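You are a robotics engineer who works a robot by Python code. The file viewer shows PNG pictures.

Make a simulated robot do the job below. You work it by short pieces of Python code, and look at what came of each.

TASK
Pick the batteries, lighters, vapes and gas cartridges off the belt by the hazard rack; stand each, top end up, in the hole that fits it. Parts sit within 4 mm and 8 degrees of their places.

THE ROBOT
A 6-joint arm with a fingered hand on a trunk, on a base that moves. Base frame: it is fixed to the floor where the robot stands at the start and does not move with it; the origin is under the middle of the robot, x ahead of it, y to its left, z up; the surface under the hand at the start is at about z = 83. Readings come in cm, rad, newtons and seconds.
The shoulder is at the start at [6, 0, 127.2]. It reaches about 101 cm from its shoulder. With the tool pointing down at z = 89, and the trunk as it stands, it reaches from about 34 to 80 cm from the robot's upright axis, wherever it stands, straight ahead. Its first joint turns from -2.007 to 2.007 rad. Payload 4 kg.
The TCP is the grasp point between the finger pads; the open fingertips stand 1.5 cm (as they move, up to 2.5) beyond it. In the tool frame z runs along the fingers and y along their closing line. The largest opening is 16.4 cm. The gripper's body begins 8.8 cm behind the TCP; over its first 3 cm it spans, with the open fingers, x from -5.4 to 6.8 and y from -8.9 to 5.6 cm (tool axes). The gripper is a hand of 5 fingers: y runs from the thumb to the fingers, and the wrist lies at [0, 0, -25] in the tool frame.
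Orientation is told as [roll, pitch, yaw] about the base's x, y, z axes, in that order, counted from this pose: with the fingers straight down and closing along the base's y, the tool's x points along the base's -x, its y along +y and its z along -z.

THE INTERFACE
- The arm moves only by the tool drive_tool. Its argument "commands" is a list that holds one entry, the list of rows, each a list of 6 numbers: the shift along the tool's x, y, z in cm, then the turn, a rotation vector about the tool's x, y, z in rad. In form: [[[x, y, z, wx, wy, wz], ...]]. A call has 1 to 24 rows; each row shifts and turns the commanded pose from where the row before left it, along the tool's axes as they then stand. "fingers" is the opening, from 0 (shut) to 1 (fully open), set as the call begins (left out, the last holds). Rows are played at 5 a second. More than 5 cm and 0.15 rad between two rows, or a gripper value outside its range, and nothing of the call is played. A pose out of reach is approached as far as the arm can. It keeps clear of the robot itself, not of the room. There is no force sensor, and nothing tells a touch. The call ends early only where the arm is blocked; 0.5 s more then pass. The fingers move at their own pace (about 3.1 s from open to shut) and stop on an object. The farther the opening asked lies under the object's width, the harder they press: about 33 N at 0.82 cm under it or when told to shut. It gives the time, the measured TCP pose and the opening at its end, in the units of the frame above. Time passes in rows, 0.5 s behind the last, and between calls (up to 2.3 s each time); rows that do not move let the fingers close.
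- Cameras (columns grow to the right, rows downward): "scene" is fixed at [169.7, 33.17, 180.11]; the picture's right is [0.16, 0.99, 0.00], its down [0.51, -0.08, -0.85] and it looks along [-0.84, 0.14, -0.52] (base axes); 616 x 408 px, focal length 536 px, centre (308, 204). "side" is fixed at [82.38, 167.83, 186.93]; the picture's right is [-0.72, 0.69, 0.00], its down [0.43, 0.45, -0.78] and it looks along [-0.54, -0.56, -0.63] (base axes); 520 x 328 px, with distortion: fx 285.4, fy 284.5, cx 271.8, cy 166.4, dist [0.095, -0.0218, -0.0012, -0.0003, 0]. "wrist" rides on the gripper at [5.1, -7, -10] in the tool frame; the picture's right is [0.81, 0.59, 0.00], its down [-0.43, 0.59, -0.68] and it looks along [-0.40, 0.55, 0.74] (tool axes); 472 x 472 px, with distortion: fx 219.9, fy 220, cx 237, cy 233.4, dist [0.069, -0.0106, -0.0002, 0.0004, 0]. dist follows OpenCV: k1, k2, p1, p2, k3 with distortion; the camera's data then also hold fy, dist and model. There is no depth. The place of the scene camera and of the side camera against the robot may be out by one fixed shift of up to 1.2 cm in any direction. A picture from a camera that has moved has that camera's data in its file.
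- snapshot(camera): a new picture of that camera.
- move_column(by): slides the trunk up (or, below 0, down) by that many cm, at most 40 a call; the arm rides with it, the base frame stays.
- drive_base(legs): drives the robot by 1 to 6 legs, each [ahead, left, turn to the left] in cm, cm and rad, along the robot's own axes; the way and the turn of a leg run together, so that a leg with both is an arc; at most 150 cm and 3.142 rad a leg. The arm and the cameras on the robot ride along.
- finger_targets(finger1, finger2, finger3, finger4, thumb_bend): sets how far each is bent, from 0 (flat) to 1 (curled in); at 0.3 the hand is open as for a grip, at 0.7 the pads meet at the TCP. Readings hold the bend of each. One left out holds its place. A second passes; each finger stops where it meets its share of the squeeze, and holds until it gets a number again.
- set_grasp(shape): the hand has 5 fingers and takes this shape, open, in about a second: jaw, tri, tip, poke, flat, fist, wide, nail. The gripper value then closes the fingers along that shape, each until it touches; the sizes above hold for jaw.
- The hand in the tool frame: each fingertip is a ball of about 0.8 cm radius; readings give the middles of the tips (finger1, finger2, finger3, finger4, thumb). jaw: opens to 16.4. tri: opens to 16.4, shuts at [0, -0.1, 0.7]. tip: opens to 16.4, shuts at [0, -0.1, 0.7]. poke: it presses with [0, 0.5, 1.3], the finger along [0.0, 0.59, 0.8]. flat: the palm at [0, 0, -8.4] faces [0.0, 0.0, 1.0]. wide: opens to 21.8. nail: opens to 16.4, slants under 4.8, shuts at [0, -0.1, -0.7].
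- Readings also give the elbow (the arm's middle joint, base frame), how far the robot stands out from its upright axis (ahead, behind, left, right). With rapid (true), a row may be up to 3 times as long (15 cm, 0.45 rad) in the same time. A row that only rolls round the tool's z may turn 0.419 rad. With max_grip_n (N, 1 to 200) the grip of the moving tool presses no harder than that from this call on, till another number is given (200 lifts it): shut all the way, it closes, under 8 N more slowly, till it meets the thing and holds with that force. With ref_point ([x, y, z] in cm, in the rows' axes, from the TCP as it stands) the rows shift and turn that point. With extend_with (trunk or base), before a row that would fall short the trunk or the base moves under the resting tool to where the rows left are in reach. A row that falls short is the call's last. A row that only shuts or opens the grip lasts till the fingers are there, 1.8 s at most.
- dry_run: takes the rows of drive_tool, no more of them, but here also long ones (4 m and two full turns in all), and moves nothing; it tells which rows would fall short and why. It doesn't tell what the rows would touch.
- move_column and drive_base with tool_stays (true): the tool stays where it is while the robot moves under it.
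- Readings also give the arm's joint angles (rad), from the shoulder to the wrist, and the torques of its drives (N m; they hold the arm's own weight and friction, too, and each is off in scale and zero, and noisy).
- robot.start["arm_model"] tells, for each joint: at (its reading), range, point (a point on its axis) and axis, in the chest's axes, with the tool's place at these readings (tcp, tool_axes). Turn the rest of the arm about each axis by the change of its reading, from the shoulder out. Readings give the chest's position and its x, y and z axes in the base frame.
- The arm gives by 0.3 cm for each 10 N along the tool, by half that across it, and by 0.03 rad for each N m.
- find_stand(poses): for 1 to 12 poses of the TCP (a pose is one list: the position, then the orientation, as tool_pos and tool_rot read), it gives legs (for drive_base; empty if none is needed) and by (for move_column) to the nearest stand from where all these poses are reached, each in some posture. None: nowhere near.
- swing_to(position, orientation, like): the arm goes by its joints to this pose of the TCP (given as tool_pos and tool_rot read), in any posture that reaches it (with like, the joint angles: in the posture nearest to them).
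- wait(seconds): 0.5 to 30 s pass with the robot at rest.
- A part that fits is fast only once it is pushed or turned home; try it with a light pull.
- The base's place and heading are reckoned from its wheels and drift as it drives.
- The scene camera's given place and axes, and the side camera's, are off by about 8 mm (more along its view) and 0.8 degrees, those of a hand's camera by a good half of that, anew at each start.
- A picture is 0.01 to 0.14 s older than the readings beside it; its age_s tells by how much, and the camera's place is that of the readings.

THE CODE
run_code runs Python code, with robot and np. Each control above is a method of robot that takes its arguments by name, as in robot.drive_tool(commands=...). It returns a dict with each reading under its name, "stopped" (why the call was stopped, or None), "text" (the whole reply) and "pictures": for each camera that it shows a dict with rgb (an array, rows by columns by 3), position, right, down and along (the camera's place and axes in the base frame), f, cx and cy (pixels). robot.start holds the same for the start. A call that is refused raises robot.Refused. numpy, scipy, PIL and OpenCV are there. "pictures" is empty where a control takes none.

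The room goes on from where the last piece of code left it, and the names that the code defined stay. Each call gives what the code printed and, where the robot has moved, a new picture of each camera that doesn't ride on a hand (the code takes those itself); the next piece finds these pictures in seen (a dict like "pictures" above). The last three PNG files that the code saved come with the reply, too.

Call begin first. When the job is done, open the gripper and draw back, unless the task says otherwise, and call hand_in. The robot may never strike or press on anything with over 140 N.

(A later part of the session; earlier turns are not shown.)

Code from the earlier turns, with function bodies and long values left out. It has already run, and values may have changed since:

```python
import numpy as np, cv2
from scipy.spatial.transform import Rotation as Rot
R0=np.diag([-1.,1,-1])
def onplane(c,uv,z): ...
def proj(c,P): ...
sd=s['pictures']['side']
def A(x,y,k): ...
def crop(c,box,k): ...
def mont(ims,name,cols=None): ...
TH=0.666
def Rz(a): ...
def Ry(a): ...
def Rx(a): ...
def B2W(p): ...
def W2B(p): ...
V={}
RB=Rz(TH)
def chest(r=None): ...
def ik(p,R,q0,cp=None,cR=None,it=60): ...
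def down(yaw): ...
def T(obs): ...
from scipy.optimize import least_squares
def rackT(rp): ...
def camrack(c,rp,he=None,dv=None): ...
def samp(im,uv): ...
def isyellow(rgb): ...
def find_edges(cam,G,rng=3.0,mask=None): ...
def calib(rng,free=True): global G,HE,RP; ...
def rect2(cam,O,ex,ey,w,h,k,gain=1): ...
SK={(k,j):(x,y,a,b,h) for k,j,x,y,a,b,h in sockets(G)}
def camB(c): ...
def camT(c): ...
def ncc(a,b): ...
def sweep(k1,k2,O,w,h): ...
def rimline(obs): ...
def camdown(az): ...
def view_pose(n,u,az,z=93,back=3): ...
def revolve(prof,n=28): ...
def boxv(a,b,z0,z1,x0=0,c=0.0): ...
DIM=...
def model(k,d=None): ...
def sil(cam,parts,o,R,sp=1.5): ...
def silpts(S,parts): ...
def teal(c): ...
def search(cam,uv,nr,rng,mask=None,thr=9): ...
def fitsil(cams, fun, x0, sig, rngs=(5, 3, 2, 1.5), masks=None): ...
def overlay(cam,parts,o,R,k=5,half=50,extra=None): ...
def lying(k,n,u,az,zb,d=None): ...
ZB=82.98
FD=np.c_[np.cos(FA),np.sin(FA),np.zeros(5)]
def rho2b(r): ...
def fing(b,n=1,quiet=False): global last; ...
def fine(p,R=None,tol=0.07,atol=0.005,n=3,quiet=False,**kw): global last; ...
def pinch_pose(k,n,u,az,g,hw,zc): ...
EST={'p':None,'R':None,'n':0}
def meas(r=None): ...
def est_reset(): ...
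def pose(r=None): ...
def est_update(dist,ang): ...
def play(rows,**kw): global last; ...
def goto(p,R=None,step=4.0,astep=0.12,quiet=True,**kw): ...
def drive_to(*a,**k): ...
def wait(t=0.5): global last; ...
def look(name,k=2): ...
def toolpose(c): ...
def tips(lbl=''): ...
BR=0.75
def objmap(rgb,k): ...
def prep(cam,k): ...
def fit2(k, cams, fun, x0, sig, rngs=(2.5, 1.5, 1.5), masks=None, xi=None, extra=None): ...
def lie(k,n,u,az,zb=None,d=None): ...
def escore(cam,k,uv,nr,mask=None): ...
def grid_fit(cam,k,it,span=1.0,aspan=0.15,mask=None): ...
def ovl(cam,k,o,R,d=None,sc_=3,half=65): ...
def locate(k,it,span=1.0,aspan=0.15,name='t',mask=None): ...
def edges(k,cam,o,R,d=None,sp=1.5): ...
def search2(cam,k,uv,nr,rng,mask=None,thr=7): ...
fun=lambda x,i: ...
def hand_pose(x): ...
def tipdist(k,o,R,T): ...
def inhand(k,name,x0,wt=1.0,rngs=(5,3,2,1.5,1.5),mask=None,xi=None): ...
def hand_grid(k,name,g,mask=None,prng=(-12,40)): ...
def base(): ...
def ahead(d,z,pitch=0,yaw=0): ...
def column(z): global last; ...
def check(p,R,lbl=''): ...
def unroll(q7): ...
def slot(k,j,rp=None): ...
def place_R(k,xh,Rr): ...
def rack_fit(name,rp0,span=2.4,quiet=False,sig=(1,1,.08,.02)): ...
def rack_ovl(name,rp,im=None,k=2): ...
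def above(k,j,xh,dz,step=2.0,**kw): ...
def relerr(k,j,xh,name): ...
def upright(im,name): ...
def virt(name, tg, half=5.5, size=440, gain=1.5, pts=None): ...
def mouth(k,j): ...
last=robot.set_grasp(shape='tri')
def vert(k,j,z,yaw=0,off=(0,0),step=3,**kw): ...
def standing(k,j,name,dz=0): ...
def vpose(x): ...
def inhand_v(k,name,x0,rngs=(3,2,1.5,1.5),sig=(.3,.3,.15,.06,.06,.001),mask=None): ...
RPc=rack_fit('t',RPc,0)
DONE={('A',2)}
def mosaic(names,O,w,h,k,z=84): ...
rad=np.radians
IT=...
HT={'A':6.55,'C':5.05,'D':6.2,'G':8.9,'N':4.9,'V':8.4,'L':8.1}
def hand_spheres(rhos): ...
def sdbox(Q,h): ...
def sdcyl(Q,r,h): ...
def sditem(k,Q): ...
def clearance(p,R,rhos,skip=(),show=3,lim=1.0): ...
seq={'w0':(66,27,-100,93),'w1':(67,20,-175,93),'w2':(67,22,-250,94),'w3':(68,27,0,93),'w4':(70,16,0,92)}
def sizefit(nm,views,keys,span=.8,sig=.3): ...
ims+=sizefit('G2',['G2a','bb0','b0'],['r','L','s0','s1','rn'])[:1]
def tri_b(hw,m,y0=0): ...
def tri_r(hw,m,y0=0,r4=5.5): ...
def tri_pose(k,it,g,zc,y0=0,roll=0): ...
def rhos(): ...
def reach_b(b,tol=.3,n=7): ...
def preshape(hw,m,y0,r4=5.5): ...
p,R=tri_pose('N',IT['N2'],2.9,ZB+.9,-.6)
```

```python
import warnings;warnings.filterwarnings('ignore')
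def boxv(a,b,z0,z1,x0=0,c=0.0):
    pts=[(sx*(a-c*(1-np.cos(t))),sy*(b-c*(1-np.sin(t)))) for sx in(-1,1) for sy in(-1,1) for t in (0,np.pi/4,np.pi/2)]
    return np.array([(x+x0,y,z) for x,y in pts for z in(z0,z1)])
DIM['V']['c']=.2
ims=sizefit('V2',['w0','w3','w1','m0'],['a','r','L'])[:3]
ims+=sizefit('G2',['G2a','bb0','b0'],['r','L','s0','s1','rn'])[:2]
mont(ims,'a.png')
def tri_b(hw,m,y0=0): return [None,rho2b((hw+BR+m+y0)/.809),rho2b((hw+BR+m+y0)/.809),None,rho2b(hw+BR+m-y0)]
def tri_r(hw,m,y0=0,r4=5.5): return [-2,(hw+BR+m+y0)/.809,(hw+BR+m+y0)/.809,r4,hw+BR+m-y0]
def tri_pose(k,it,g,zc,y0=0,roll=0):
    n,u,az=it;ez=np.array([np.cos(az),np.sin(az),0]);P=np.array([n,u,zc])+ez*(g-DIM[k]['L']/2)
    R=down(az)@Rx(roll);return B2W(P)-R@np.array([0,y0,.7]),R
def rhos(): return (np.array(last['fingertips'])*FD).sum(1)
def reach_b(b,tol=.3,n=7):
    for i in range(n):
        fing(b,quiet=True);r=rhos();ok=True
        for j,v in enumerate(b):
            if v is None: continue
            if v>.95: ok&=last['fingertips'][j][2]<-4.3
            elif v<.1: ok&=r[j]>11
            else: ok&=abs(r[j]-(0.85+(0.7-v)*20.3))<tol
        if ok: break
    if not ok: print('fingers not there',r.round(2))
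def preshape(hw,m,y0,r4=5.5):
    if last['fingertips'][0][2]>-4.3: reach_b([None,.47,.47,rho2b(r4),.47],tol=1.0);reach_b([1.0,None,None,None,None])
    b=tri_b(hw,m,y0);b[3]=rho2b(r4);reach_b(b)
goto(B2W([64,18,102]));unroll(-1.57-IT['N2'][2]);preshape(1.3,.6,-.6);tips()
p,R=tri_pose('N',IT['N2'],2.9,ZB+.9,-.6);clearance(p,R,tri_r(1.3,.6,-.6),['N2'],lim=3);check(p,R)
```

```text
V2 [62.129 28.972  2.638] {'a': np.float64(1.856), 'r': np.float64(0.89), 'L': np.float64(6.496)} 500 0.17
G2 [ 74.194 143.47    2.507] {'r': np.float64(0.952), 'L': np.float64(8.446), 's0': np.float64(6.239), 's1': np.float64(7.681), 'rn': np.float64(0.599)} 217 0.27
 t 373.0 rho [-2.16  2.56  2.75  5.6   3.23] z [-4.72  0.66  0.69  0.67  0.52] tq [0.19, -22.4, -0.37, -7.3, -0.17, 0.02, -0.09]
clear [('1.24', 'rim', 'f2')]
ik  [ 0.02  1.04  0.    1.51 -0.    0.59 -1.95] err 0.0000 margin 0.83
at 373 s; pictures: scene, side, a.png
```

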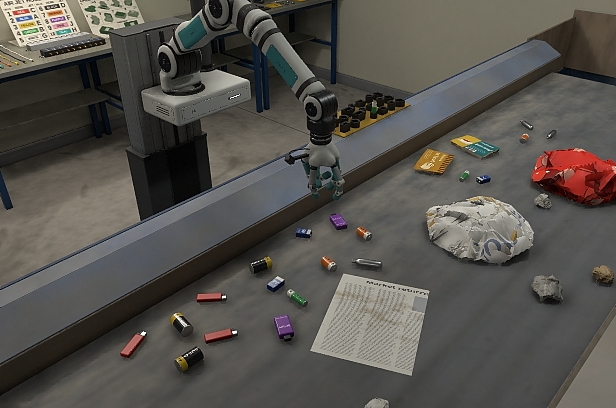

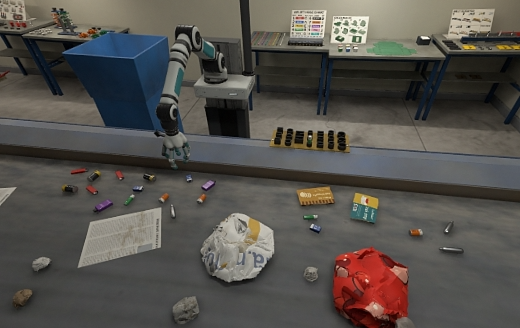

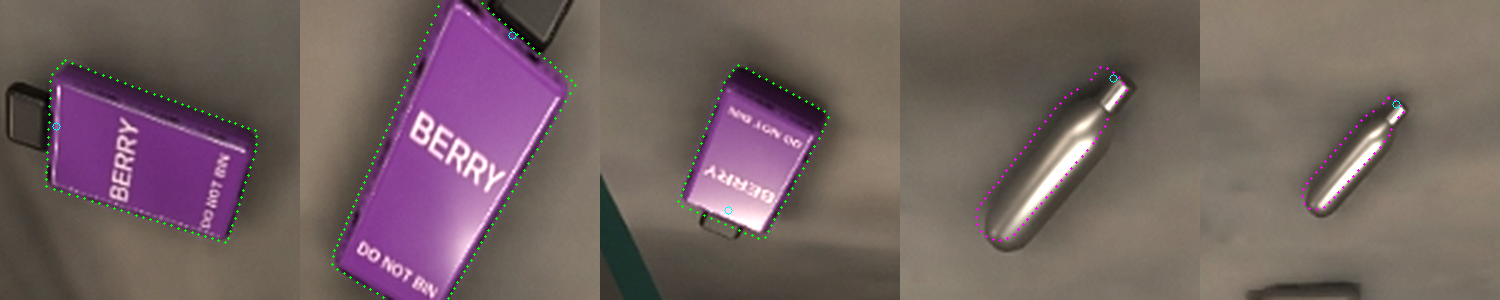

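```python
DIM['G']=dict(r=1.1,L=8.8,s0=6.3,s1=7.7,rn=0.45);IT['G2']=[74.5,143.5,rad(147)]
goto(p+[0,0,12],R);goto(p+[0,0,6],R);look('n0');goto(p+[0,0,3.2],R);look('n1')
ims=sizefit('N2',['n0','n1','w0','w1'],['a','r','L'],sig=.1)
mont(ims+[crop(V['n1'],(190,110,310,230),2.5)],'a.png')
```

```text
N2 [57.925 16.901  0.491] {'a': np.float64(1.301), 'r': np.float64(0.824), 'L': np.float64(4.385)} 287 0.16
at 375 s; pictures: scene, side, a.png
```

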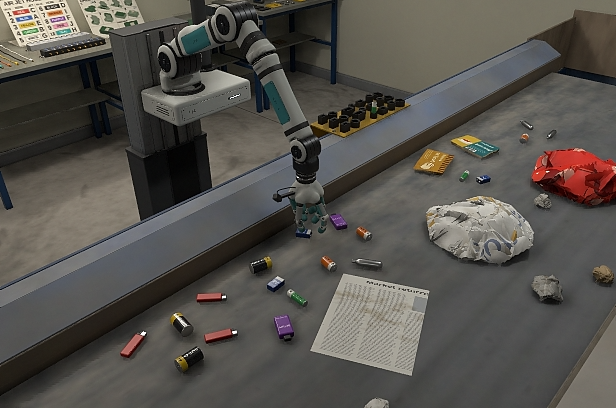

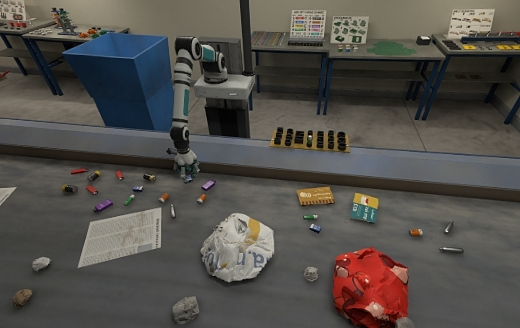

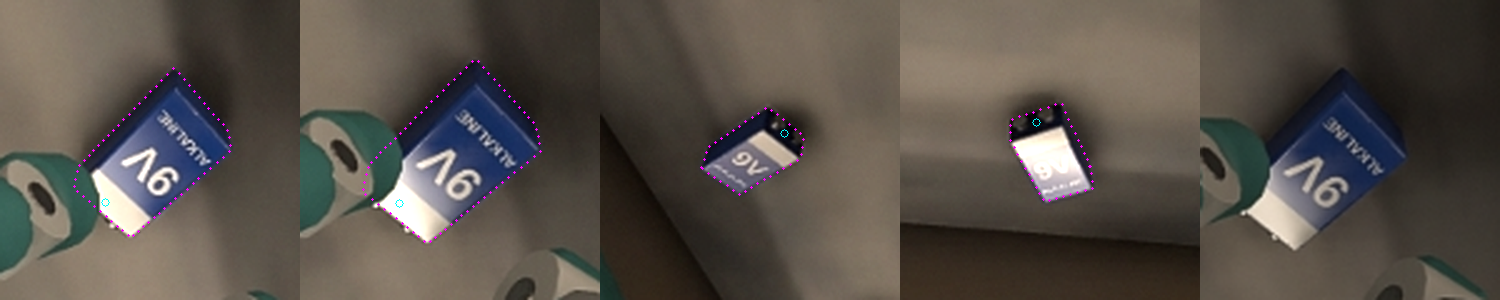

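```python
GP={'N':dict(g=2.8,y0=-.6,zc=.88,F=15),'C':dict(g=3.1,y0=-.6,zc=1.2,F=15),'D':dict(g=3.9,y0=-.6,zc=1.55,F=18),'A':dict(g=4.3,y0=0,zc=.88,F=16),
    'V':dict(g=3.9,y0=-.6,zc=.9,F=15),'L':dict(g=4.6,y0=-.3,zc=.86,F=12),'G':dict(g=4.5,y0=0,zc=1.0,F=16)}
def HW(k): return DIM[k].get('a',DIM[k]['r'])
ROLL=0
def gpose(nm):
    k=nm[0];P=GP[k];return tri_pose(k,IT[nm],P['g'],ZB+P['zc'],P['y0'],ROLL)
def wcrop(nm='t'): look(nm);return crop(V[nm],(160,110,350,300),1.8)
def grasp(nm,m=.6):
    k=nm[0];P=GP[k];hw=HW(k);ims=[]
    p,R=gpose(nm);goto(p+[0,0,2.4],R,step=2);look('t');x,ov=locate(k,IT[nm],.6,.07);IT[nm]=list(x);p,R=gpose(nm)
    assert clearance(p,R,tri_r(hw,m,P['y0']),[nm])>0.2
    goto(p+[0,0,.6],R,step=1);goto(p,R,max_grip_n=P['F']);ims.append(wcrop('g0'))
    fing(tri_b(hw,0.1,P['y0']),quiet=True);fing(tri_b(hw,-.35,P['y0']));wait(.6);tips();ims.append(wcrop('g1'))
    goto(p+[0,0,.6],R,step=.3);goto(p+[0,0,2],R,step=.7);tips();ims.append(wcrop('g2'))
    return ims
ims=grasp('N2');mont(ims,'a.png')
```

```text
locate N [57.891 16.932  0.492] 117 0.17
clear [('0.68', 'rim', 'f2')]
fing t 379.9 None rho [-2.16  1.49  1.57  5.6   2.54] z [-4.72  0.77  0.8   0.67  0.72] [1.0, 0.66, 0.66, 0.47, 0.62]
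 t 380.5 rho [-2.16  1.4   1.45  5.6   2.54] z [-4.72  0.66  0.7   0.67  0.72] tq [0.61, -22.16, -0.44, -5.49, -0.28, -0.16, -0.11]
 t 382.2 rho [-2.16  1.4   1.45  5.6   2.54] z [-4.72  0.66  0.7   0.67  0.72] tq [-0.07, -21.93, -0.31, -5.91, -0.2, 0.14, -0.05]
at 382 s; pictures: scene, side, a.png
```

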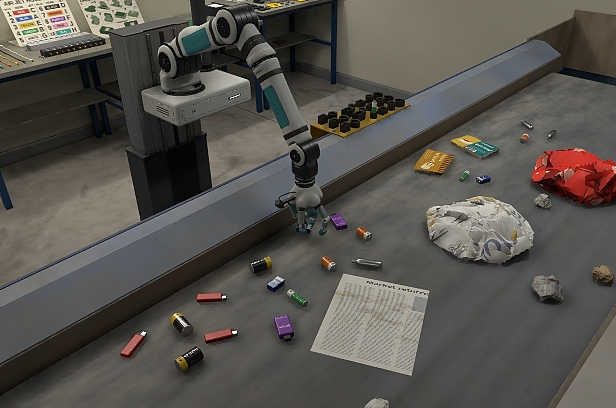

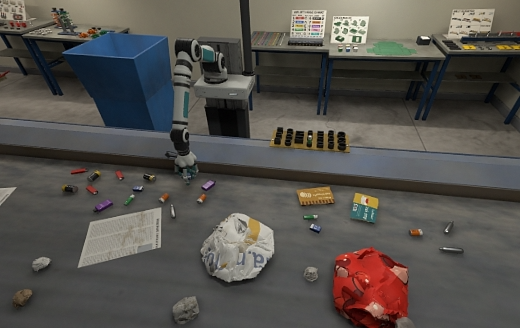

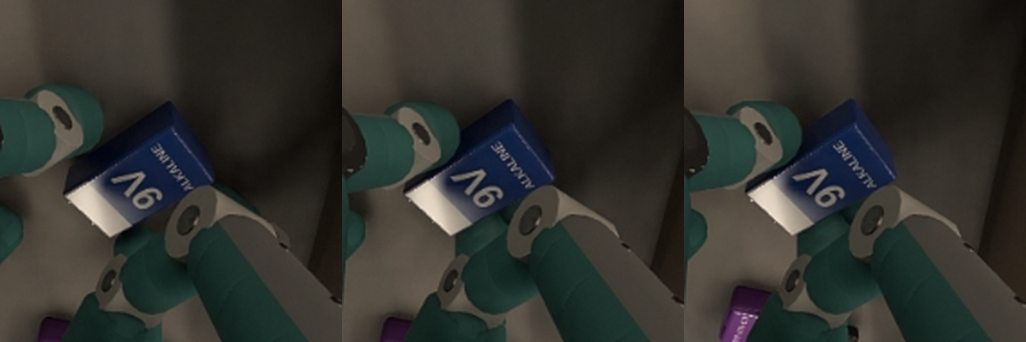

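```python
def fit3(k,cam,fun,x0,sig,rngs=(2.5,1.5,1.5),mask=None,extra=None,xi=None,bs=.35):
    x0=np.r_[x0,0.];x=x0.copy() if xi is None else np.r_[xi,0.];sig=np.r_[sig,bs];d=DIM[k]
    for rng in rngs:
        o,R=fun(x[:-1]);pf,nr=edges(k,cam,o,R,d);P=pf(d);uv=proj(cam,o+P@R.T);m,ok,w=search2(cam,k,uv,nr,rng,mask)
        bw=((cam['ty']==0)*1. if k in 'ACD' else np.ones(len(P)))[ok];P,nr,m,w=P[ok],nr[ok],m[ok],w[ok]*.6;cam['m']=m
        def f(x,raw=False):
            o,R=fun(x[:-1]);e=((proj(cam,o+P@R.T)-m)*nr).sum(1)+x[-1]*bw
            return e if raw else np.concatenate([w*np.sign(e)*np.sqrt(np.log1p((e/max(.4,rng/3))**2)),(x-x0)/sig]+([] if extra is None else [extra(x[:-1])]))
        x=least_squares(f,x,max_nfev=15).x
    return x[:-1],len(P),np.median(np.abs(f(x,True))),x[-1]
def belt2hand(k,name,it):
    c=V[name];o,R,d=lie(k,*it);o=c['tR'].T@(B2W(o)-c['tp']);R=c['tR'].T@RB@R
    M=R@np.array([[0,0,-1.],[1,0,0],[0,-1,0]]).T;a=Rot.from_matrix(M).as_euler('ZYX');return np.r_[o,a[0],-a[1],-a[2]]
def inhand(k,name,x0,sig=None,rngs=(2.5,1.5,1.5),xi=None,wt=1.,lbl=''):
    cam=camT(V[name]);T=V[name]['tips'][[1,2,4]]
    sig=sig or ([.3,.3,.5,.08,.2,.001] if k in 'ACDG' else [.15,.15,.2,.04,.07,.04])
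    def ex(x):
        t=tipdist(k,*hand_pose(x),T);return wt*np.r_[(t-t.mean())/.1,(t.mean()-.62)/.1]
    x,n,e,b=fit3(k,cam,hand_pose,x0,sig,rngs,extra=ex,xi=xi)
    print('inhand',lbl,x[:3].round(2),'deg',np.degrees(x[3:]).round(1),n,'%.2f b%.2f'%(e,b),'tipd',tipdist(k,*hand_pose(x),T).round(2))
    return x,ovl(cam,k,*hand_pose(x),sc_=3,half=55)
def after_grasp(nm):
    k=nm[0];x,_=locate(k,IT[nm],.5,.07,name='g1');xb=belt2hand(k,'g1',x)
    if k in 'ACDG': xb[5]=0
    print('onbelt',xb[:3].round(2),np.degrees(xb[3:]).round(1))
    goto(pose()[0]+[0,0,9],step=2);look('h0')
    xh,ov=inhand(k,'h0',xb,xi=hand_grid(k,'h0',GP[k]['g']) if k in 'ACD' else None,rngs=(3,2,1.5,1.5));return xb,xh,ov
def carry(k):
    global RPc
    uc=RPc[1]+SK[(k,0)][1];nb=-55+(2.8 if k=='V' else 0)
    goto(pose()[0]*[1,1,0]+[0,0,114]);
    if base()[0]>-4: drive_to(-6,base()[1])
    column(125);unroll(-1.57);goto(*ahead(72,114));goto(*ahead(85,114,.6),astep=.09)
    drive_to(base()[0],uc,TH);drive_to(nb,uc,TH);tips()
    goto(*ahead(84,113,.6));look('t');RPc=rack_fit('t',RPc)
    goto(*ahead(82,113,1.0),astep=.09);look('t');RPc=rack_fit('t',RPc,0);goto(*ahead(80.5,113,1.4),astep=.09)
def hover(k,xh,dz=.4,refit=True):
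    global RPc
    look('t');x1,ov=inhand(k,'t',xh,lbl='upright') if refit else (xh,None)
    S_,Rr=slot(k,0);Rp=place_R(k,x1,Rr);assert check(S_-[0,0,1]-Rp@x1[:3],Rp)
    above(k,0,x1,4);above(k,0,x1,1.5);look('t');RPc=rack_fit('t',RPc,0,sig=(.15,.15,.06,.004))
    above(k,0,x1,dz);look('t');RPc=rack_fit('t',RPc,0,sig=(.1,.1,.05,.003));x2,ov=inhand(k,'t',xh,lbl='hover');relerr(k,0,x2,'t');tips()
    for d in (0.5,1,1.5,2): print(d,end=' ');clearance(S_-[0,0,d]-Rp@x1[:3],Rp,rhos(),show=2)
    return x2,[ov,virt('t',slot(k,0)[0]+[0,0,1.5],size=330,pts=mouth(k,0))]
xb,xh,ov=after_grasp('N2');del IT['N2']
carry('N');xh2,ims=hover('N',xh)
mont([ov]+ims,'a.png')
```

```text
locate N [58.033 16.889  0.492] 109 0.17
onbelt [ 2.66 -0.69  0.78] [ 0. -0.  0.]
inhand  [ 2.66 -0.7   0.79] deg [-0.  -0.1 -0.6] 88 0.12 b0.03 tipd [0.58 0.58 0.54]
column 125.33 None
drive t 394.6 None base B [-5.89  87.803] head 0.668 tool B [ 79.523  87.851 113.9  ]
drive t 397.4 None base B [-55.74   86.772] head 0.652 tool B [ 29.36   85.921 114.09 ]
 t 397.4 rho [-2.16  1.4   1.45  5.6   2.54] z [-4.72  0.66  0.7   0.67  0.72] tq [0.13, -22.89, -0.43, -8.63, -0.3, -1.29, -0.08]
rack [32.121 79.938 96.786 -0.035] 261 0.13
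rack [32.132 79.935 96.613 -0.035] 156 0.15
inhand upright [ 2.61 -0.7   0.83] deg [-0.1  1.5 -1.1] 52 0.18 b-0.02 tipd [0.59 0.59 0.54]
ik  [-0.02  1.1   0.    1.7   0.03 -1.2  -1.58] err 0.0000 margin 0.22
rack [32.204 79.939 96.671 -0.032] 42 0.17
rack [32.111 79.983 96.629 -0.031] 27 0.29
inhand hover [ 2.63 -0.69  0.83] deg [ 0.1  1.  -0.4] 42 0.17 b-0.01 tipd [0.58 0.59 0.54]
bottom vs mouth [ 0.1  -0.03  0.42] lean deg [ 0.6 -0.2]
 t 404.2 rho [-2.16  1.4   1.45  5.6   2.54] z [-4.72  0.66  0.7   0.67  0.72] tq [0.35, -22.74, -0.4, -5.31, -0.23, -2.12, -0.11]
0.5 clear [('0.24', 'sN0', 'f2'), ('0.87', 'sG0', 'f2')]
1 clear [('-0.17', 'sN0', 'f2'), ('0.87', 'plate', 'f2')]
1.5 clear [('-0.58', 'sN0', 'f2'), ('0.39', 'plate', 'f2')]
2 clear [('-0.80', 'sN0', 'f2'), ('-0.06', 'plate', 'f2')]
at 404 s; pictures: scene, side, a.png
```

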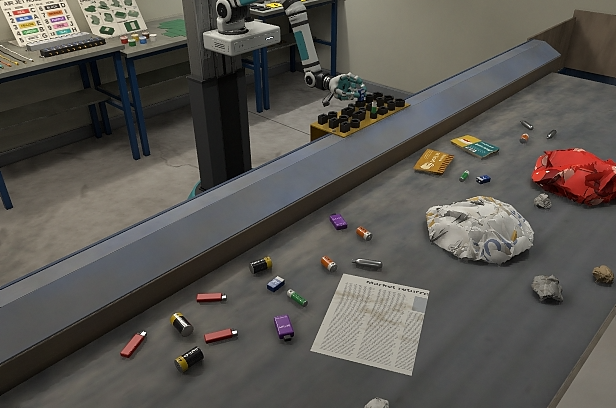

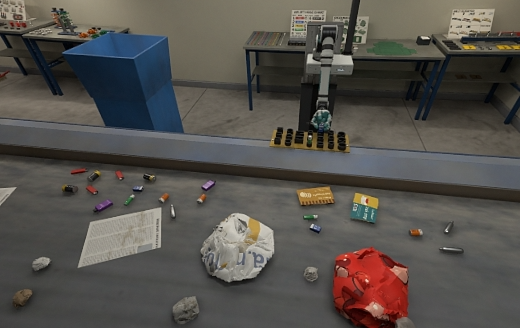

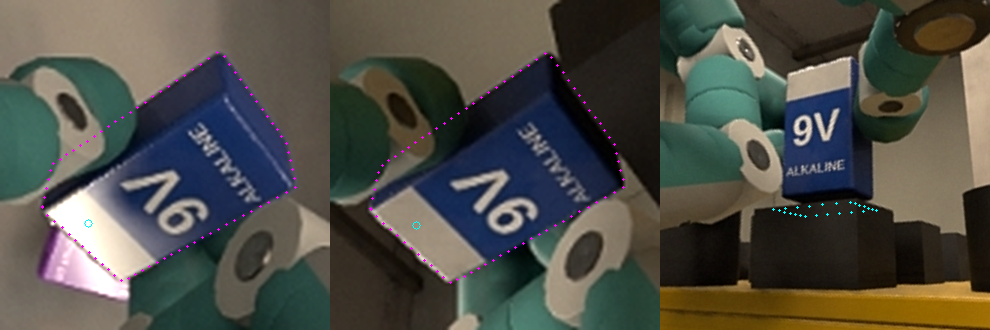

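```python
FREEZE=[False]
_est_update=est_update
def est_update(dist,ang):
    if FREEZE[0]:
        e=meas()[0]-EST['p']
        if np.linalg.norm(e)>0.5: print('pose off by',W2B(e))
        return
    _est_update(dist,ang)
def vv(k,j,size=300): look('t');return virt('t',slot(k,j)[0]+[0,0,1.5],size=size)
def lower(k,xh,d,st=.3):
    t0=last['joint torques'][5];r0=np.array(last['fingertips']);ims=[]
    zs=list(np.arange(0,-d,-st if d<1 else -.45))+[-d];out=[]
    for dz in zs:
        above(k,0,xh,dz,step=.2);dt=last['joint torques'][5]-t0;df=np.abs(np.array(last['fingertips'])-r0)[[1,2,4]].max();out.append('%.1f:%.2f/%.2f'%(dz,dt,df))
        if abs(dt)>.7: print(out,'CONTACT');return False
    print('lower',out);return True
def release(k,xh,m=.12):
    y0=hand_pose(xh)[0][1]+hand_pose(xh)[1][1,2]*GP[k]['g'];b=tri_b(HW(k),m+.05,y0);fing(b,quiet=True);fing(b)
FREEZE[0]=True;RPc[:3]=[32.15,79.96,96.66]
ok=lower('N',xh2,.6);ims=[vv('N',0)]
if ok: release('N',xh2,.2);wait(.5);ims.append(vv('N',0))
mont(ims,'a.png')
```

```text
lower ['0.0:0.12/0.00', '-0.3:-0.02/0.00', '-0.6:-0.12/0.00']
fing t 408.3 None rho [-2.16  1.91  1.94  5.6   3.08] z [-4.72  0.71  0.7   0.67  0.72] [1.0, 0.64, 0.64, 0.47, 0.59]
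at 409 s; pictures: scene, side, a.png
```

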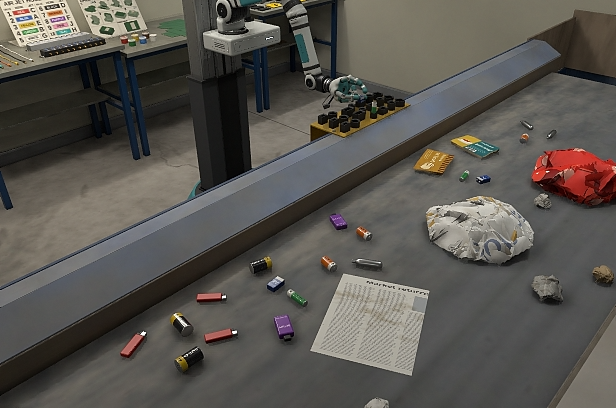

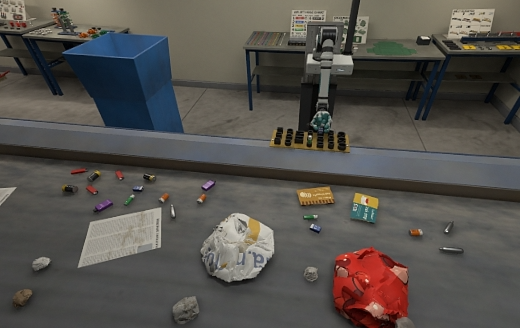

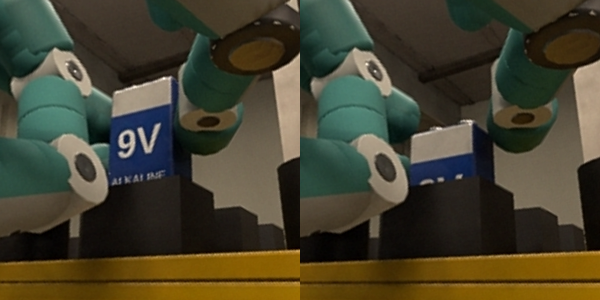

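```python
def withdraw():
    goto(pose()[0]+[0,0,.35]);goto(pose()[0]+B2W([-3,0,0.6]),step=1.5);goto(pose()[0]+B2W([0,0,9]));FREEZE[0]=False
    goto(*ahead(80,115,1.35));goto(*ahead(82,116,0.95));goto(*ahead(83,116,0.55))
TP={'N':dict(z=3.65,yaw=-np.pi/2,y0=-.2),'V':dict(z=5.5,yaw=-np.pi/2,y0=0),'L':dict(z=5.5,yaw=-np.pi/2,y0=0),'C':dict(z=3.85,yaw=0,y0=0),'D':dict(z=4.9,yaw=0,y0=0),'A':dict(z=5.1,yaw=0,y0=0),'G':dict(z=5.3,yaw=0,y0=0)}
def vb(k,m):
    r=DIM[k]['r']
    if k in 'ACDG': b=rho2b(r+BR+m);return [None,b,b,None,b]
    return tri_b(r,m,TP[k]['y0'])
def vpos(k,j,z,corr=(0,0)):
    S_,Rr=slot(k,j);R=Rz(TH+RPc[3]+TP[k]['yaw'])@R0;return S_+[0,0,z-SK[(k,j)][4]]-R@np.array([corr[0],TP[k]['y0']+corr[1],.7]),R
def seated(k,j,name='t'):
    cam,o,R=standing(k,j,name);return ovl(cam,k,o,R,sc_=2.6,half=58)
def to_top(k):
    global RPc
    drive_to(-27,base()[1],TH);goto(*ahead(56,115,0,0));unroll(-1.57-TP[k]['yaw'])
    b=vb(k,.55);b[3]=0;reach_b(b);look('t');RPc=rack_fit('t',RPc)
    goto(*vpos(k,0,HT[k]+5));goto(*vpos(k,0,HT[k]+1.6),step=2);FREEZE[0]=True;look('t');RPc=rack_fit('t',RPc,0)
    for j in range(2 if k=='V' else 3):
        if (k,j) not in DONE: clearance(*vpos(k,j,TP[k]['z']),rhos(),show=2,lim=.6)
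    return seated(k,0)
withdraw();a=to_top('N');tips()
mont([a,rack_ovl('t',RPc,k=1)],'a.png')
```

```text
drive t 418.6 None base B [-26.882  86.531] head 0.664 tool B [ 56.736  86.285 115.99 ]
rack [32.287 79.905 96.698 -0.039] 342 0.12
rack [32.328 79.86  96.796 -0.037] 197 0.16
clear []
clear []
clear []
 t 428.0 rho [-2.16  2.48  2.36 11.73  2.39] z [-4.72  0.67  0.69 -0.98  0.72] tq [-0.18, -16.24, -0.3, -6.18, -0.23, 0.0, -0.04]
at 428 s; pictures: scene, side, a.png
```

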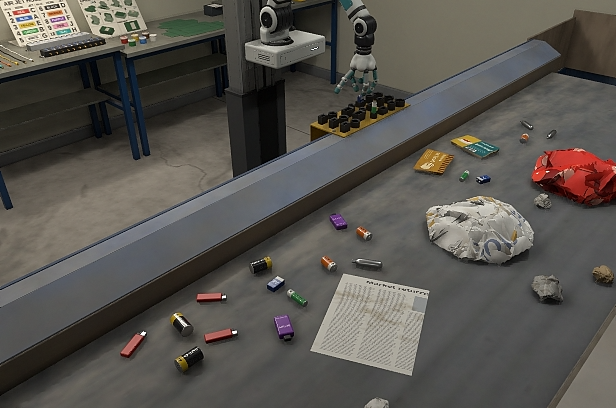

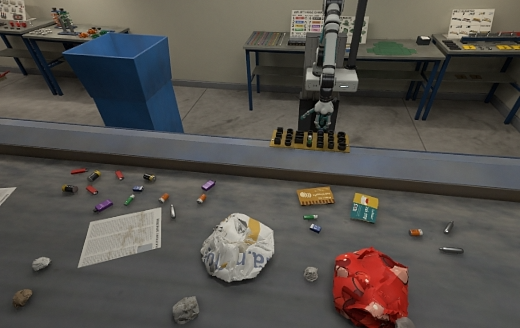

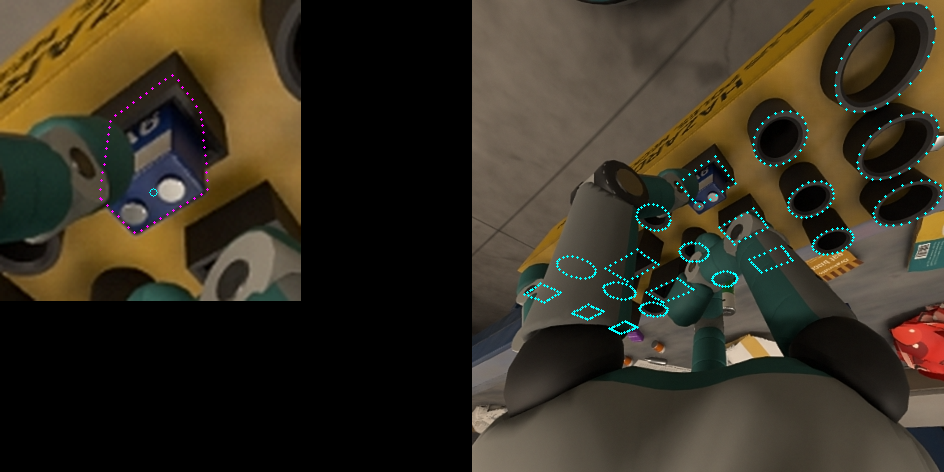

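```python
def vpose(x): return np.array(x[:3]),Rx(x[3])@Ry(x[4])@np.diag([1.,-1,-1])@Rz(x[5])
def inhand_v(k,name,x0,rngs=(3,2,1.5,1.5),sig=None):
    sig=sig or (.2,.2,.1,.05,.05,.001 if k in 'ACDG' else .06)
    cam=camT(V[name]);T=V[name]['tips'][[1,2,4]]
    def ex(x):
        t=tipdist(k,*vpose(x),T) ;return (t-t.mean())/.12
    x,n,e,b=fit3(k,cam,vpose,x0,sig,rngs,extra=ex)
    o,R=vpose(x);print('vhand bottom',x[:3].round(2),'deg',np.degrees(x[3:]).round(1),n,'%.2f'%e,'tipd',tipdist(k,o,R,T).round(2));return x,ovl(cam,k,o,R,sc_=3,half=50)
def lift_out(k):
    z=TP[k]['z'];h=SK[(k,0)][4]
    goto(*vpos(k,0,z),step=1.2,max_grip_n=GP[k]['F']-2);a=wcrop('u0')
    fing(vb(k,.1),quiet=True);fing(vb(k,-.35));wait(.6);look('u1')
    goto(*vpos(k,0,z+.5),step=.25);goto(*vpos(k,0,z+h+.7),step=.6);tips();b=wcrop('u2')
    xv,ov=inhand_v(k,'u2',[0,TP[k]['y0'],z+.7,0,0,0]);return xv,[a,b,ov]
xv,ims=lift_out('N');mont(ims,'a.png')
```

```text
fing t 431.6 None rho [-2.16  1.7   1.67 11.73  1.52] z [-4.72  0.89  0.92 -0.98  0.64] [1.0, 0.65, 0.65, 0.04, 0.66]
 t 434.1 rho [-2.16  1.7   1.67 11.73  1.52] z [-4.72  0.89  0.92 -0.98  0.64] tq [-0.25, -15.25, -0.38, -6.76, -0.24, 0.2, -0.06]
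vhand bottom [-0.1  -0.38  4.4 ] deg [ 4.6 -0.5 -0. ] 33 0.08 tipd [0.73 0.7  0.62]
at 434 s; pictures: scene, side, a.png
```

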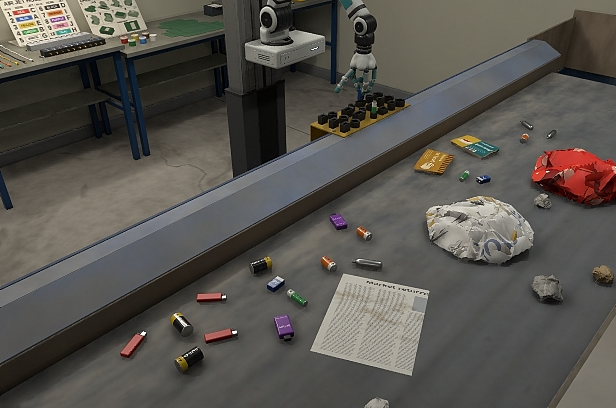

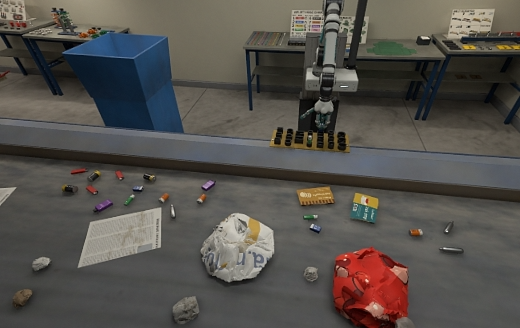

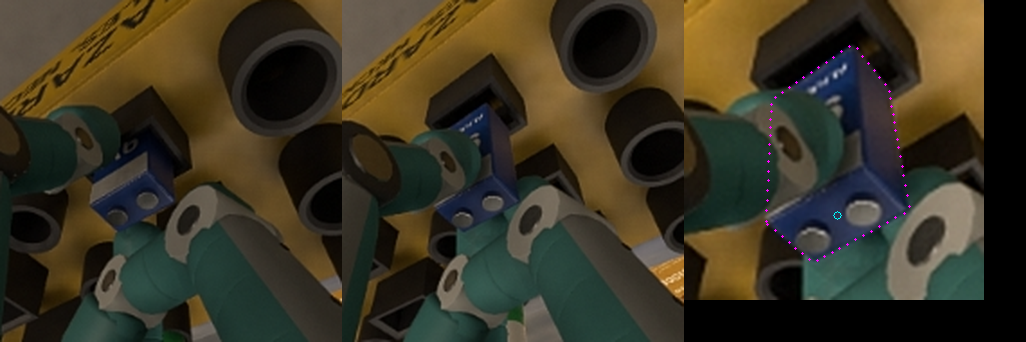

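```python
def vabove(k,j,xv,dz,step=2.0):
    S_,Rr=slot(k,j);o,Ri=vpose(xv);Rn=Rz(TH+RPc[3]+TP[k]['yaw'])@R0@np.diag([1.,-1,-1]);R=Rn@Ri.T
    p=S_+[0,0,dz]-R@o
    if step: goto(p,R,step=step,astep=.06)
    return p,R
def put_in(k,j,xv):
    global RPc
    h=SK[(k,j)][4];vabove(k,0,xv,1.0);vabove(k,j,xv,1.0,2.5);vabove(k,j,xv,.5,.5);look('t');RPc=rack_fit('t',RPc,0,sig=(.2,.2,.06,.004))
    xv,ov=inhand_v(k,'t',xv,rngs=(2,1.5,1.5));assert clearance(*vabove(k,j,xv,-h+.1,0),rhos(),show=2,lim=.6)>-.1
    vabove(k,j,xv,.4,.5);t0=np.array(last['joint torques']);r0=np.array(last['fingertips']);out=[];ims=[ov]
    for dz in [0,-.3,-.6]+list(np.linspace(-1.1,-h+.15,3)):
        vabove(k,j,xv,dz,.25);dt=last['joint torques'][3]-t0[3];df=np.abs(np.array(last['fingertips'])-r0)[[1,2,4]].max();out.append('%.1f:%.2f/%.2f'%(dz,dt,df))
        if dt>1.6 or df>.4: print(out,'CONTACT');ims.append(wcrop());return False,ims
    print('lower',out);ims.append(wcrop())
    b=vb(k,.45);fing(b,quiet=True);fing(b);goto(pose()[0]+[0,0,HT[k]-TP[k]['z']+2.5],step=1.2);look('t');RPc=rack_fit('t',RPc,0);ims.append(seated(k,j));DONE.add((k,j))
    goto(pose()[0]*[1,1,0]+[0,0,114]);FREEZE[0]=False
    return True,ims
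ok,ims=put_in('N',2,xv);mont(ims,'a.png')
```

```text
rack [32.135 79.931 96.802 -0.041] 205 0.19
vhand bottom [-0.1  -0.38  4.46] deg [ 5.8 -0.1 -1.2] 45 0.12 tipd [0.64 0.64 0.6 ]
clear [('0.52', 'sN2', 'f5')]
lower ['0.0:0.10/0.00', '-0.3:0.06/0.00', '-0.6:0.43/0.00', '-1.1:0.46/0.00', '-1.7:0.58/0.00', '-2.2:0.47/0.00']
fing t 444.3 None rho [-2.16  2.15  2.28 11.73  2.19] z [-4.72  0.71  0.7  -0.98  0.69] [1.0, 0.63, 0.62, 0.04, 0.63]
rack [32.35  79.852 96.926 -0.041] 215 0.18
at 447 s; pictures: scene, side, a.png
```

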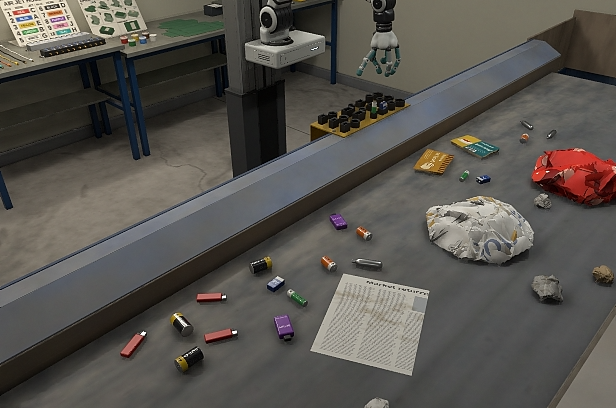

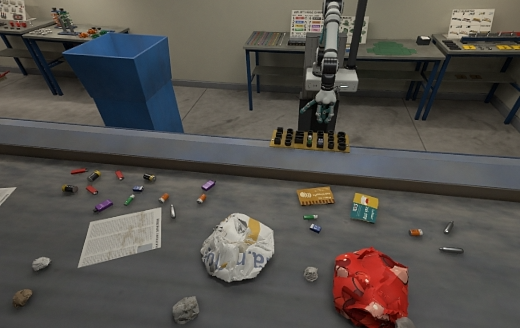

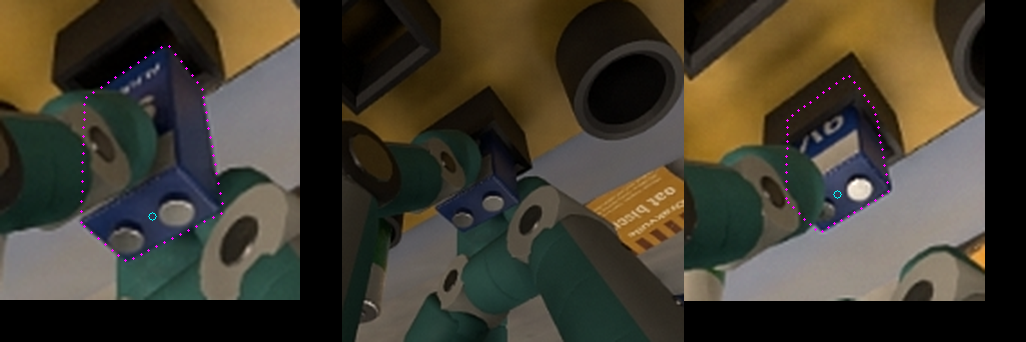

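```python
ANCH=np.array([31.6,80.7,-0.022])
def k2b(n,u,rp=None):
    rp=RPc if rp is None else rp;v=Rz(rp[3]+0.012)@np.array([n-31.56,u-81.26,0]);return rp[0]+v[0],rp[1]+v[1]
def b2k(n,u):
    v=Rz(-RPc[3]-0.012)@np.array([n-RPc[0],u-RPc[1],0]);return 31.56+v[0],81.26+v[1]
def anchor():
    global ANCH
    da=RPc[3]-ANCH[2]
    for nm,it in IT.items():
        v=Rz(da)@np.array([it[0]-ANCH[0],it[1]-ANCH[1],0]);IT[nm]=[RPc[0]+v[0],RPc[1]+v[1],it[2]+da]
    ANCH=np.array([RPc[0],RPc[1],RPc[3]])
def drive_k(n,u): return drive_to(*k2b(n,u),TH+RPc[3])
def basek(): return b2k(*base()[:2])
_clear_src=clearance
def clearance(p,R,rhos,skip=(),show=3,lim=1.0):
    S,lab=hand_spheres(rhos);Pw=p+S[:,:3]@R.T;P=W2B(Pw);o,Rr=rackT(RPc);Q=(Pw-o)@Rr;out={};n_=Q[:,0]+31.56;z_=P[:,2]
    sl=(n_-51.3)*.54+(z_-90)*.842;e=np.c_[n_-51.3,sl,z_-96.7,33-n_];out['rim']=np.where((e[:,0]>0)&(z_>90),np.maximum(np.hypot(e[:,0],z_-90)*((n_-51.3)*.842-(z_-90)*.54>0),e.max(1)),e.max(1))
    out['plate']=sdbox(Q-[0,0,-3.5],np.array([8.6,21.6,3.5]))
    for nm,it in IT.items():
        if nm not in skip: o_,R_,d=lie(nm[0],*it);out[nm]=sditem(nm[0],(P-o_)@R_)
    for key,(x,y,a,b,h) in SK.items():
        q=Q-[x,y,h/2];out['s%s%d'%key]=sdcyl(q,a,h/2) if b is None else sdbox(q,np.array([a,b,h/2]))
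        if key in DONE and key not in skip: out['i%s%d'%key]=sditem(key[0],(Q-[x,y,0])@Rz(np.pi/2))
    res=sorted([((v-S[:,3]).min(),k,lab[(v-S[:,3]).argmin()]) for k,v in out.items()])
    if show and res[0][0]<lim: print('clear',[('%.2f'%a,b,c) for a,b,c in res[:show] if a<lim])
    return res[0][0]
def carry(k):
    global RPc
    uc=81.26+SK[(k,0)][1];nb=-55+(2.8 if k=='V' else 0)
    goto(pose()[0]*[1,1,0]+[0,0,114]);
    if basek()[0]>-4: drive_k(-6,basek()[1])
    column(125);unroll(-1.57);goto(*ahead(72,114));goto(*ahead(85,114,.6),astep=.09)
    drive_k(-7,uc);drive_k(nb,uc);tips()
    goto(*ahead(84,113,.6));look('t');RPc=rack_fit('t',RPc,2.8)
    goto(*ahead(82,113,1.0),astep=.09);look('t');RPc=rack_fit('t',RPc,0);goto(*ahead(80.5,113,1.4),astep=.09)
def to_top(k):
    global RPc
    drive_k(-27,basek()[1]);goto(*ahead(56,115,0,0));unroll(-1.57-TP[k]['yaw'])
    b=vb(k,.55);b[3]=0;reach_b(b);look('t');RPc=rack_fit('t',RPc)
    goto(*vpos(k,0,HT[k]+5));goto(*vpos(k,0,HT[k]+1.6),step=2);FREEZE[0]=True;look('t');RPc=rack_fit('t',RPc,0)
    for j in range(2 if k=='V' else 3):
        if (k,j) not in DONE: clearance(*vpos(k,j,TP[k]['z']),rhos(),show=2,lim=.6)
    return seated(k,0)
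anchor()
goto(*ahead(60,116));drive_k(-20,18);drive_k(-6,18)
goto(B2W([44,-5,122]),camdown(-100));look('bin0');goto(B2W([38,-14,118]),camdown(-120));look('bin1')
mont([V['bin0']['rgb'],V['bin1']['rgb']],'a.png')
```

```text
drive t 453.8 None base B [-20.749  18.071] head 0.614 tool B [ 39.528  14.47  115.86 ]
drive t 455.8 None base B [-7.    17.506] head 0.623 tool B [ 53.479  14.891 115.95 ]
at 462 s; pictures: scene, side, a.png
```

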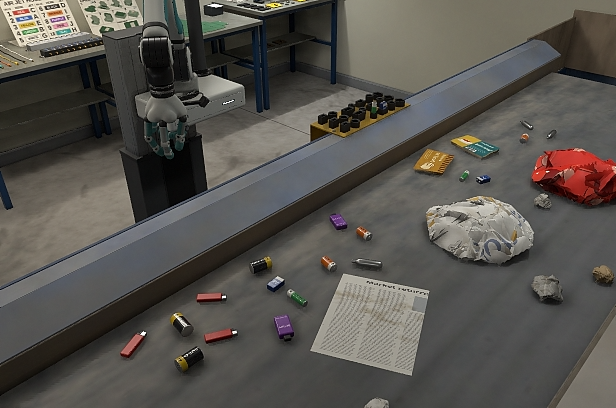

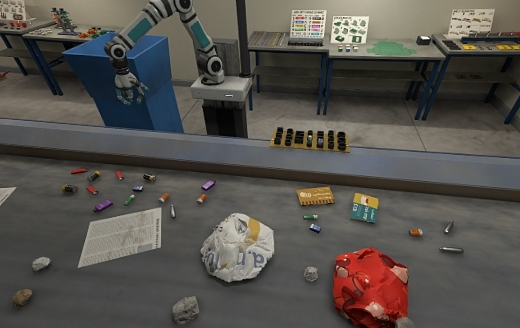

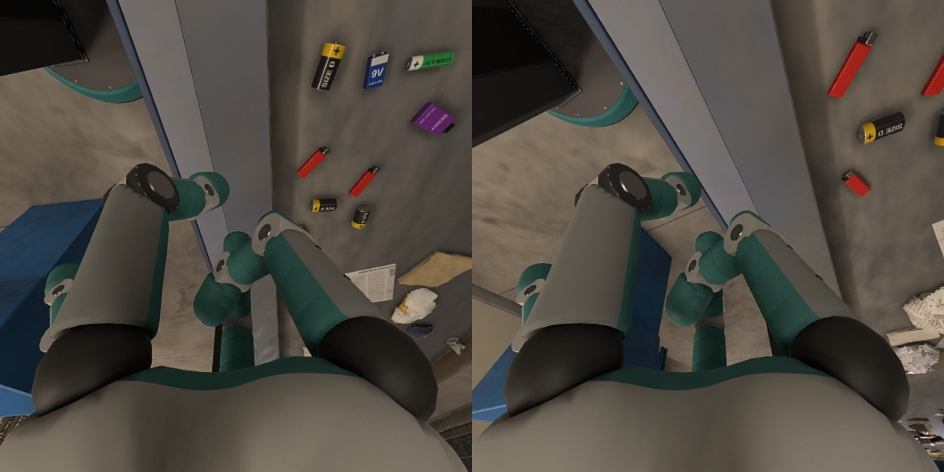

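```python
for uv in [(32,206),(102,199)]: print('bin foot',b2k(*onplane(camB(V['bin0']),uv,0)[0][:2]))
for z in (95,105): print('bin top if z=',z,[np.round(W2B(onplane(sd,A(*uv,3),z)[0])[:2]) for uv in [(190,160),(403,178),(500,112)]])
def q7_for(nm):
    p,R=gpose(nm);best=None
    cp,cR=chest();d=cR.T@(p-cp);q1=-np.arctan2(d[1]+.21,d[0]-5.86);az=IT[nm][2]+TH-last['robot x, y, heading'][2]
    q7=(-1.57-az-q1+np.pi)%(2*np.pi)-np.pi;q=np.array([q1,1.1,0,1.2,0,.85,q7]);q,e,m=ik(p,R,q);print(nm,'grasp q',q.round(2),'err %.4f margin %.2f'%(e,m));return q,e,m
def approach(nm,m=.6,span=2.4):
    k=nm[0];P=GP[k];q,e,mg=q7_for(nm);assert e<1e-3 and mg>.04
    p,R=gpose(nm);p0,R_0=pose();yawq=last['joint angles'][0]-q[0]
    goto([p[0],p[1],111],Rz(yawq)@R_0,max_grip_n=P['F']);unroll(q[6]);preshape(HW(k),m,P['y0'],P.get('r4',5.5))
    goto(p+[0,0,13],R);look('t');x,ov0=locate(k,IT[nm],span,.25);IT[nm]=list(x);p,R=gpose(nm)
    goto(p+[0,0,6],R);look('t');x,ov=locate(k,IT[nm],.7,.07);IT[nm]=list(x);p,R=gpose(nm)
    print('min clear %.2f'%clearance(p,R,rhos(),[nm]))
    return [ov0,ov]
goto(B2W([55,0,118]),camdown(-60))
mont(approach('N1'),'a.png')
```

```text
bin foot (np.float64(-110.58483931568523), np.float64(-67.39022545803896))
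bin foot (np.float64(-60.29428700290457), np.float64(-68.50021314677032))
bin top if z= 95 [array([ -83., -150.]), array([-83., -82.]), array([-156.,  -84.])]
bin top if z= 105 [array([ -56., -125.]), array([-55., -65.]), array([-120.,  -66.])]
N1 grasp q [ 0.3   1.4   0.    0.73 -0.    1.02  2.82] err 0.0000 margin 0.18
locate N [67.623 -7.428  1.599] 89 0.14
locate N [67.698 -7.38   1.601] 85 0.16
clear [('0.87', 'A1', 'f5')]
min clear 0.87
at 475 s; pictures: scene, side, a.png
```

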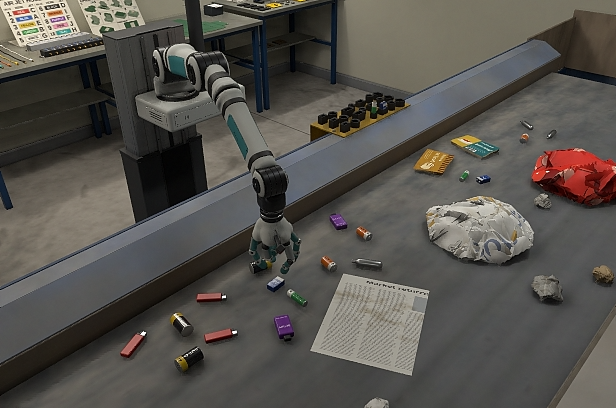

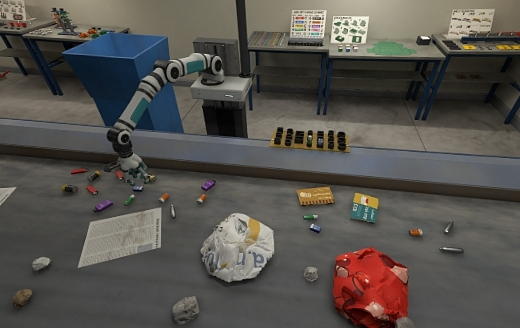

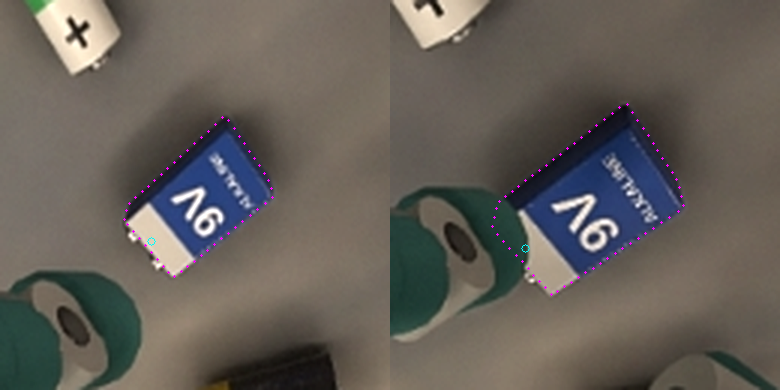

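```python
print('bin1 corner',b2k(*onplane(camB(V['bin1']),(199,258),0)[0][:2]),b2k(*onplane(camB(V['bin1']),(168,226),0)[0][:2]))
def approach(nm,m=.6,span=2.4):
    k=nm[0];P=GP[k];q,e,mg=q7_for(nm);assert e<1e-3 and mg>.04
    p,R=gpose(nm);p0,R_0=pose();yawq=last['joint angles'][0]-q[0]
    goto([p[0],p[1],111],Rz(yawq)@R_0,max_grip_n=P['F']);unroll(q[6]);preshape(HW(k),m,P['y0'],P.get('r4',5.5))
    goto(p+[0,0,13],R);look('t');x,ov0=locate(k,IT[nm],span,.25);d=x-IT[nm]
    for o in IT:
        if abs(IT[o][1]-x[1])<70: IT[o]=[IT[o][0]+d[0],IT[o][1]+d[1],IT[o][2]]
    IT[nm]=list(x);p,R=gpose(nm)
    goto(p+[0,0,6],R);look('t');x,ov=locate(k,IT[nm],.7,.07);IT[nm]=list(x);p,R=gpose(nm)
    print('shift',d.round(2),'min clear %.2f'%clearance(p,R,rhos(),[nm]))
    return [ov0,ov]
def hover(k,xh,dz=.4,refit=True):
    global RPc
    look('t');x1,ov=inhand(k,'t',xh,lbl='upright') if refit else (xh,None)
    S_,Rr=slot(k,0);Rp=place_R(k,x1,Rr);assert check(S_-[0,0,1]-Rp@x1[:3],Rp)
    above(k,0,x1,6);above(k,0,x1,4);FREEZE[0]=True;look('t');r1=rack_fit('t',RPc,0,sig=(.15,.15,.06,.004))
    above(k,0,x1,2.5);look('t');r2=rack_fit('t',r1,0,sig=(.1,.1,.05,.003));RPc=(r1+r2)/2
    above(k,0,x1,dz,step=1);look('t');rack_fit('t',RPc,0,sig=(.1,.1,.05,.003));x2,ov=inhand(k,'t',xh,lbl='hover');relerr(k,0,x2,'t');tips()
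    ds=np.arange(.3,SK[(k,0)][4],.1);cl=np.array([clearance(S_-[0,0,d]-Rp@x1[:3],Rp,rhos(),show=0) for d in ds]);ok=ds[np.cumprod(cl>.15)>0];print('max depth',ok.max() if len(ok) else None,cl[0].round(2))
    return x2,[ov,virt('t',slot(k,0)[0]+[0,0,1.5],size=330,pts=mouth(k,0))]
def held(k):
    T=np.array(last['fingertips']);w=T[1:3,1].mean()-T[4,1];print('held width %.2f (item %.2f)'%(w-1.25,2*HW(k)));return abs(w-1.25-2*HW(k))<.45
def fetch(nm):
    k=nm[0];ims=grasp(nm);xb,xh,ov=after_grasp(nm)
    if not held(k) or np.linalg.norm(xh[:3]-xb[:3])>1.6: print('CHECK GRIP');return xh,ims+[ov],False
    del IT[nm];carry(k);xh2,im2=hover(k,xh);return xh2,[ims[2],ov]+im2,True
xh,ims,ok=fetch('N1');mont(ims,'a.png')
```

```text
bin1 corner (np.float64(-57.45038918429958), np.float64(-118.28707093058996)) (np.float64(-56.42992000909591), np.float64(-76.24560368042812))
locate N [67.623 -7.326  1.606] 88 0.20
clear [('0.92', 'A1', 'f5')]
fing t 479.7 None rho [-2.16  1.32  1.27  5.61  2.81] z [-4.72  0.7   0.68  0.6   0.71] [1.0, 0.67, 0.67, 0.47, 0.6]
 t 480.3 rho [-2.16  1.73  1.76  5.61  2.32] z [-4.72  0.72  0.74  0.6   0.71] tq [0.68, -24.5, -0.44, -7.14, -0.28, -0.26, -0.05]
 t 482.0 rho [-2.16  1.3   1.43  5.61  2.87] z [-4.72  0.81  0.67  0.6   0.58] tq [0.37, -25.96, -0.48, -7.75, -0.16, 0.07, -0.1]
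locate N [67.311 -7.46   1.572] 67 0.17
onbelt [ 2.9  -0.22  0.77] [ 1.9 -0.  -0. ]
inhand  [ 2.96 -0.9   0.92] deg [-0.   0.8 -0.8] 54 0.28 b0.17 tipd [0.46 0.6  0.68]
held width 2.56 (item 2.60)
drive t 497.7 None base B [-5.853 86.069] head 0.623 tool B [ 79.154  82.252 114.   ]
drive t 500.7 None base B [-55.088  87.99 ] head 0.634 tool B [ 30.816  84.294 113.96 ]
 t 500.7 rho [-2.16  1.28  1.43  5.61  2.87] z [-4.72  0.84  0.67  0.6   0.58] tq [0.22, -24.18, -0.38, -8.79, -0.14, -1.32, -0.16]
rack [32.608 79.085 96.807 -0.05 ] 255 0.12
rack [32.53  79.036 96.65  -0.051] 148 0.15
inhand upright [ 2.97 -1.04  0.9 ] deg [-1.7  2.7 -1.5] 61 0.09 b0.04 tipd [0.49 0.63 0.62]
ik  [-0.02  1.07  0.    1.73  0.01 -1.18 -1.55] err 0.0000 margin 0.24
rack [32.458 79.025 96.68  -0.056] 49 0.14
rack [32.367 79.092 96.634 -0.058] 44 0.12
rack [32.369 79.146 96.66  -0.057] 35 0.26
inhand hover [ 2.97 -1.04  0.91] deg [-1.3  3.3 -0.4] 54 0.13 b0.09 tipd [0.5  0.65 0.6 ]
bottom vs mouth [0.  0.  0.4] lean deg [-0.5 -0.4]
 t 508.4 rho [-2.16  1.28  1.43  5.61  2.87] z [-4.72  0.84  0.67  0.6   0.58] tq [0.47, -22.49, -0.3, -5.33, -0.28, -2.05, -0.11]
max depth 1.2000000000000004 0.84
at 508 s; pictures: scene, side, a.png
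```

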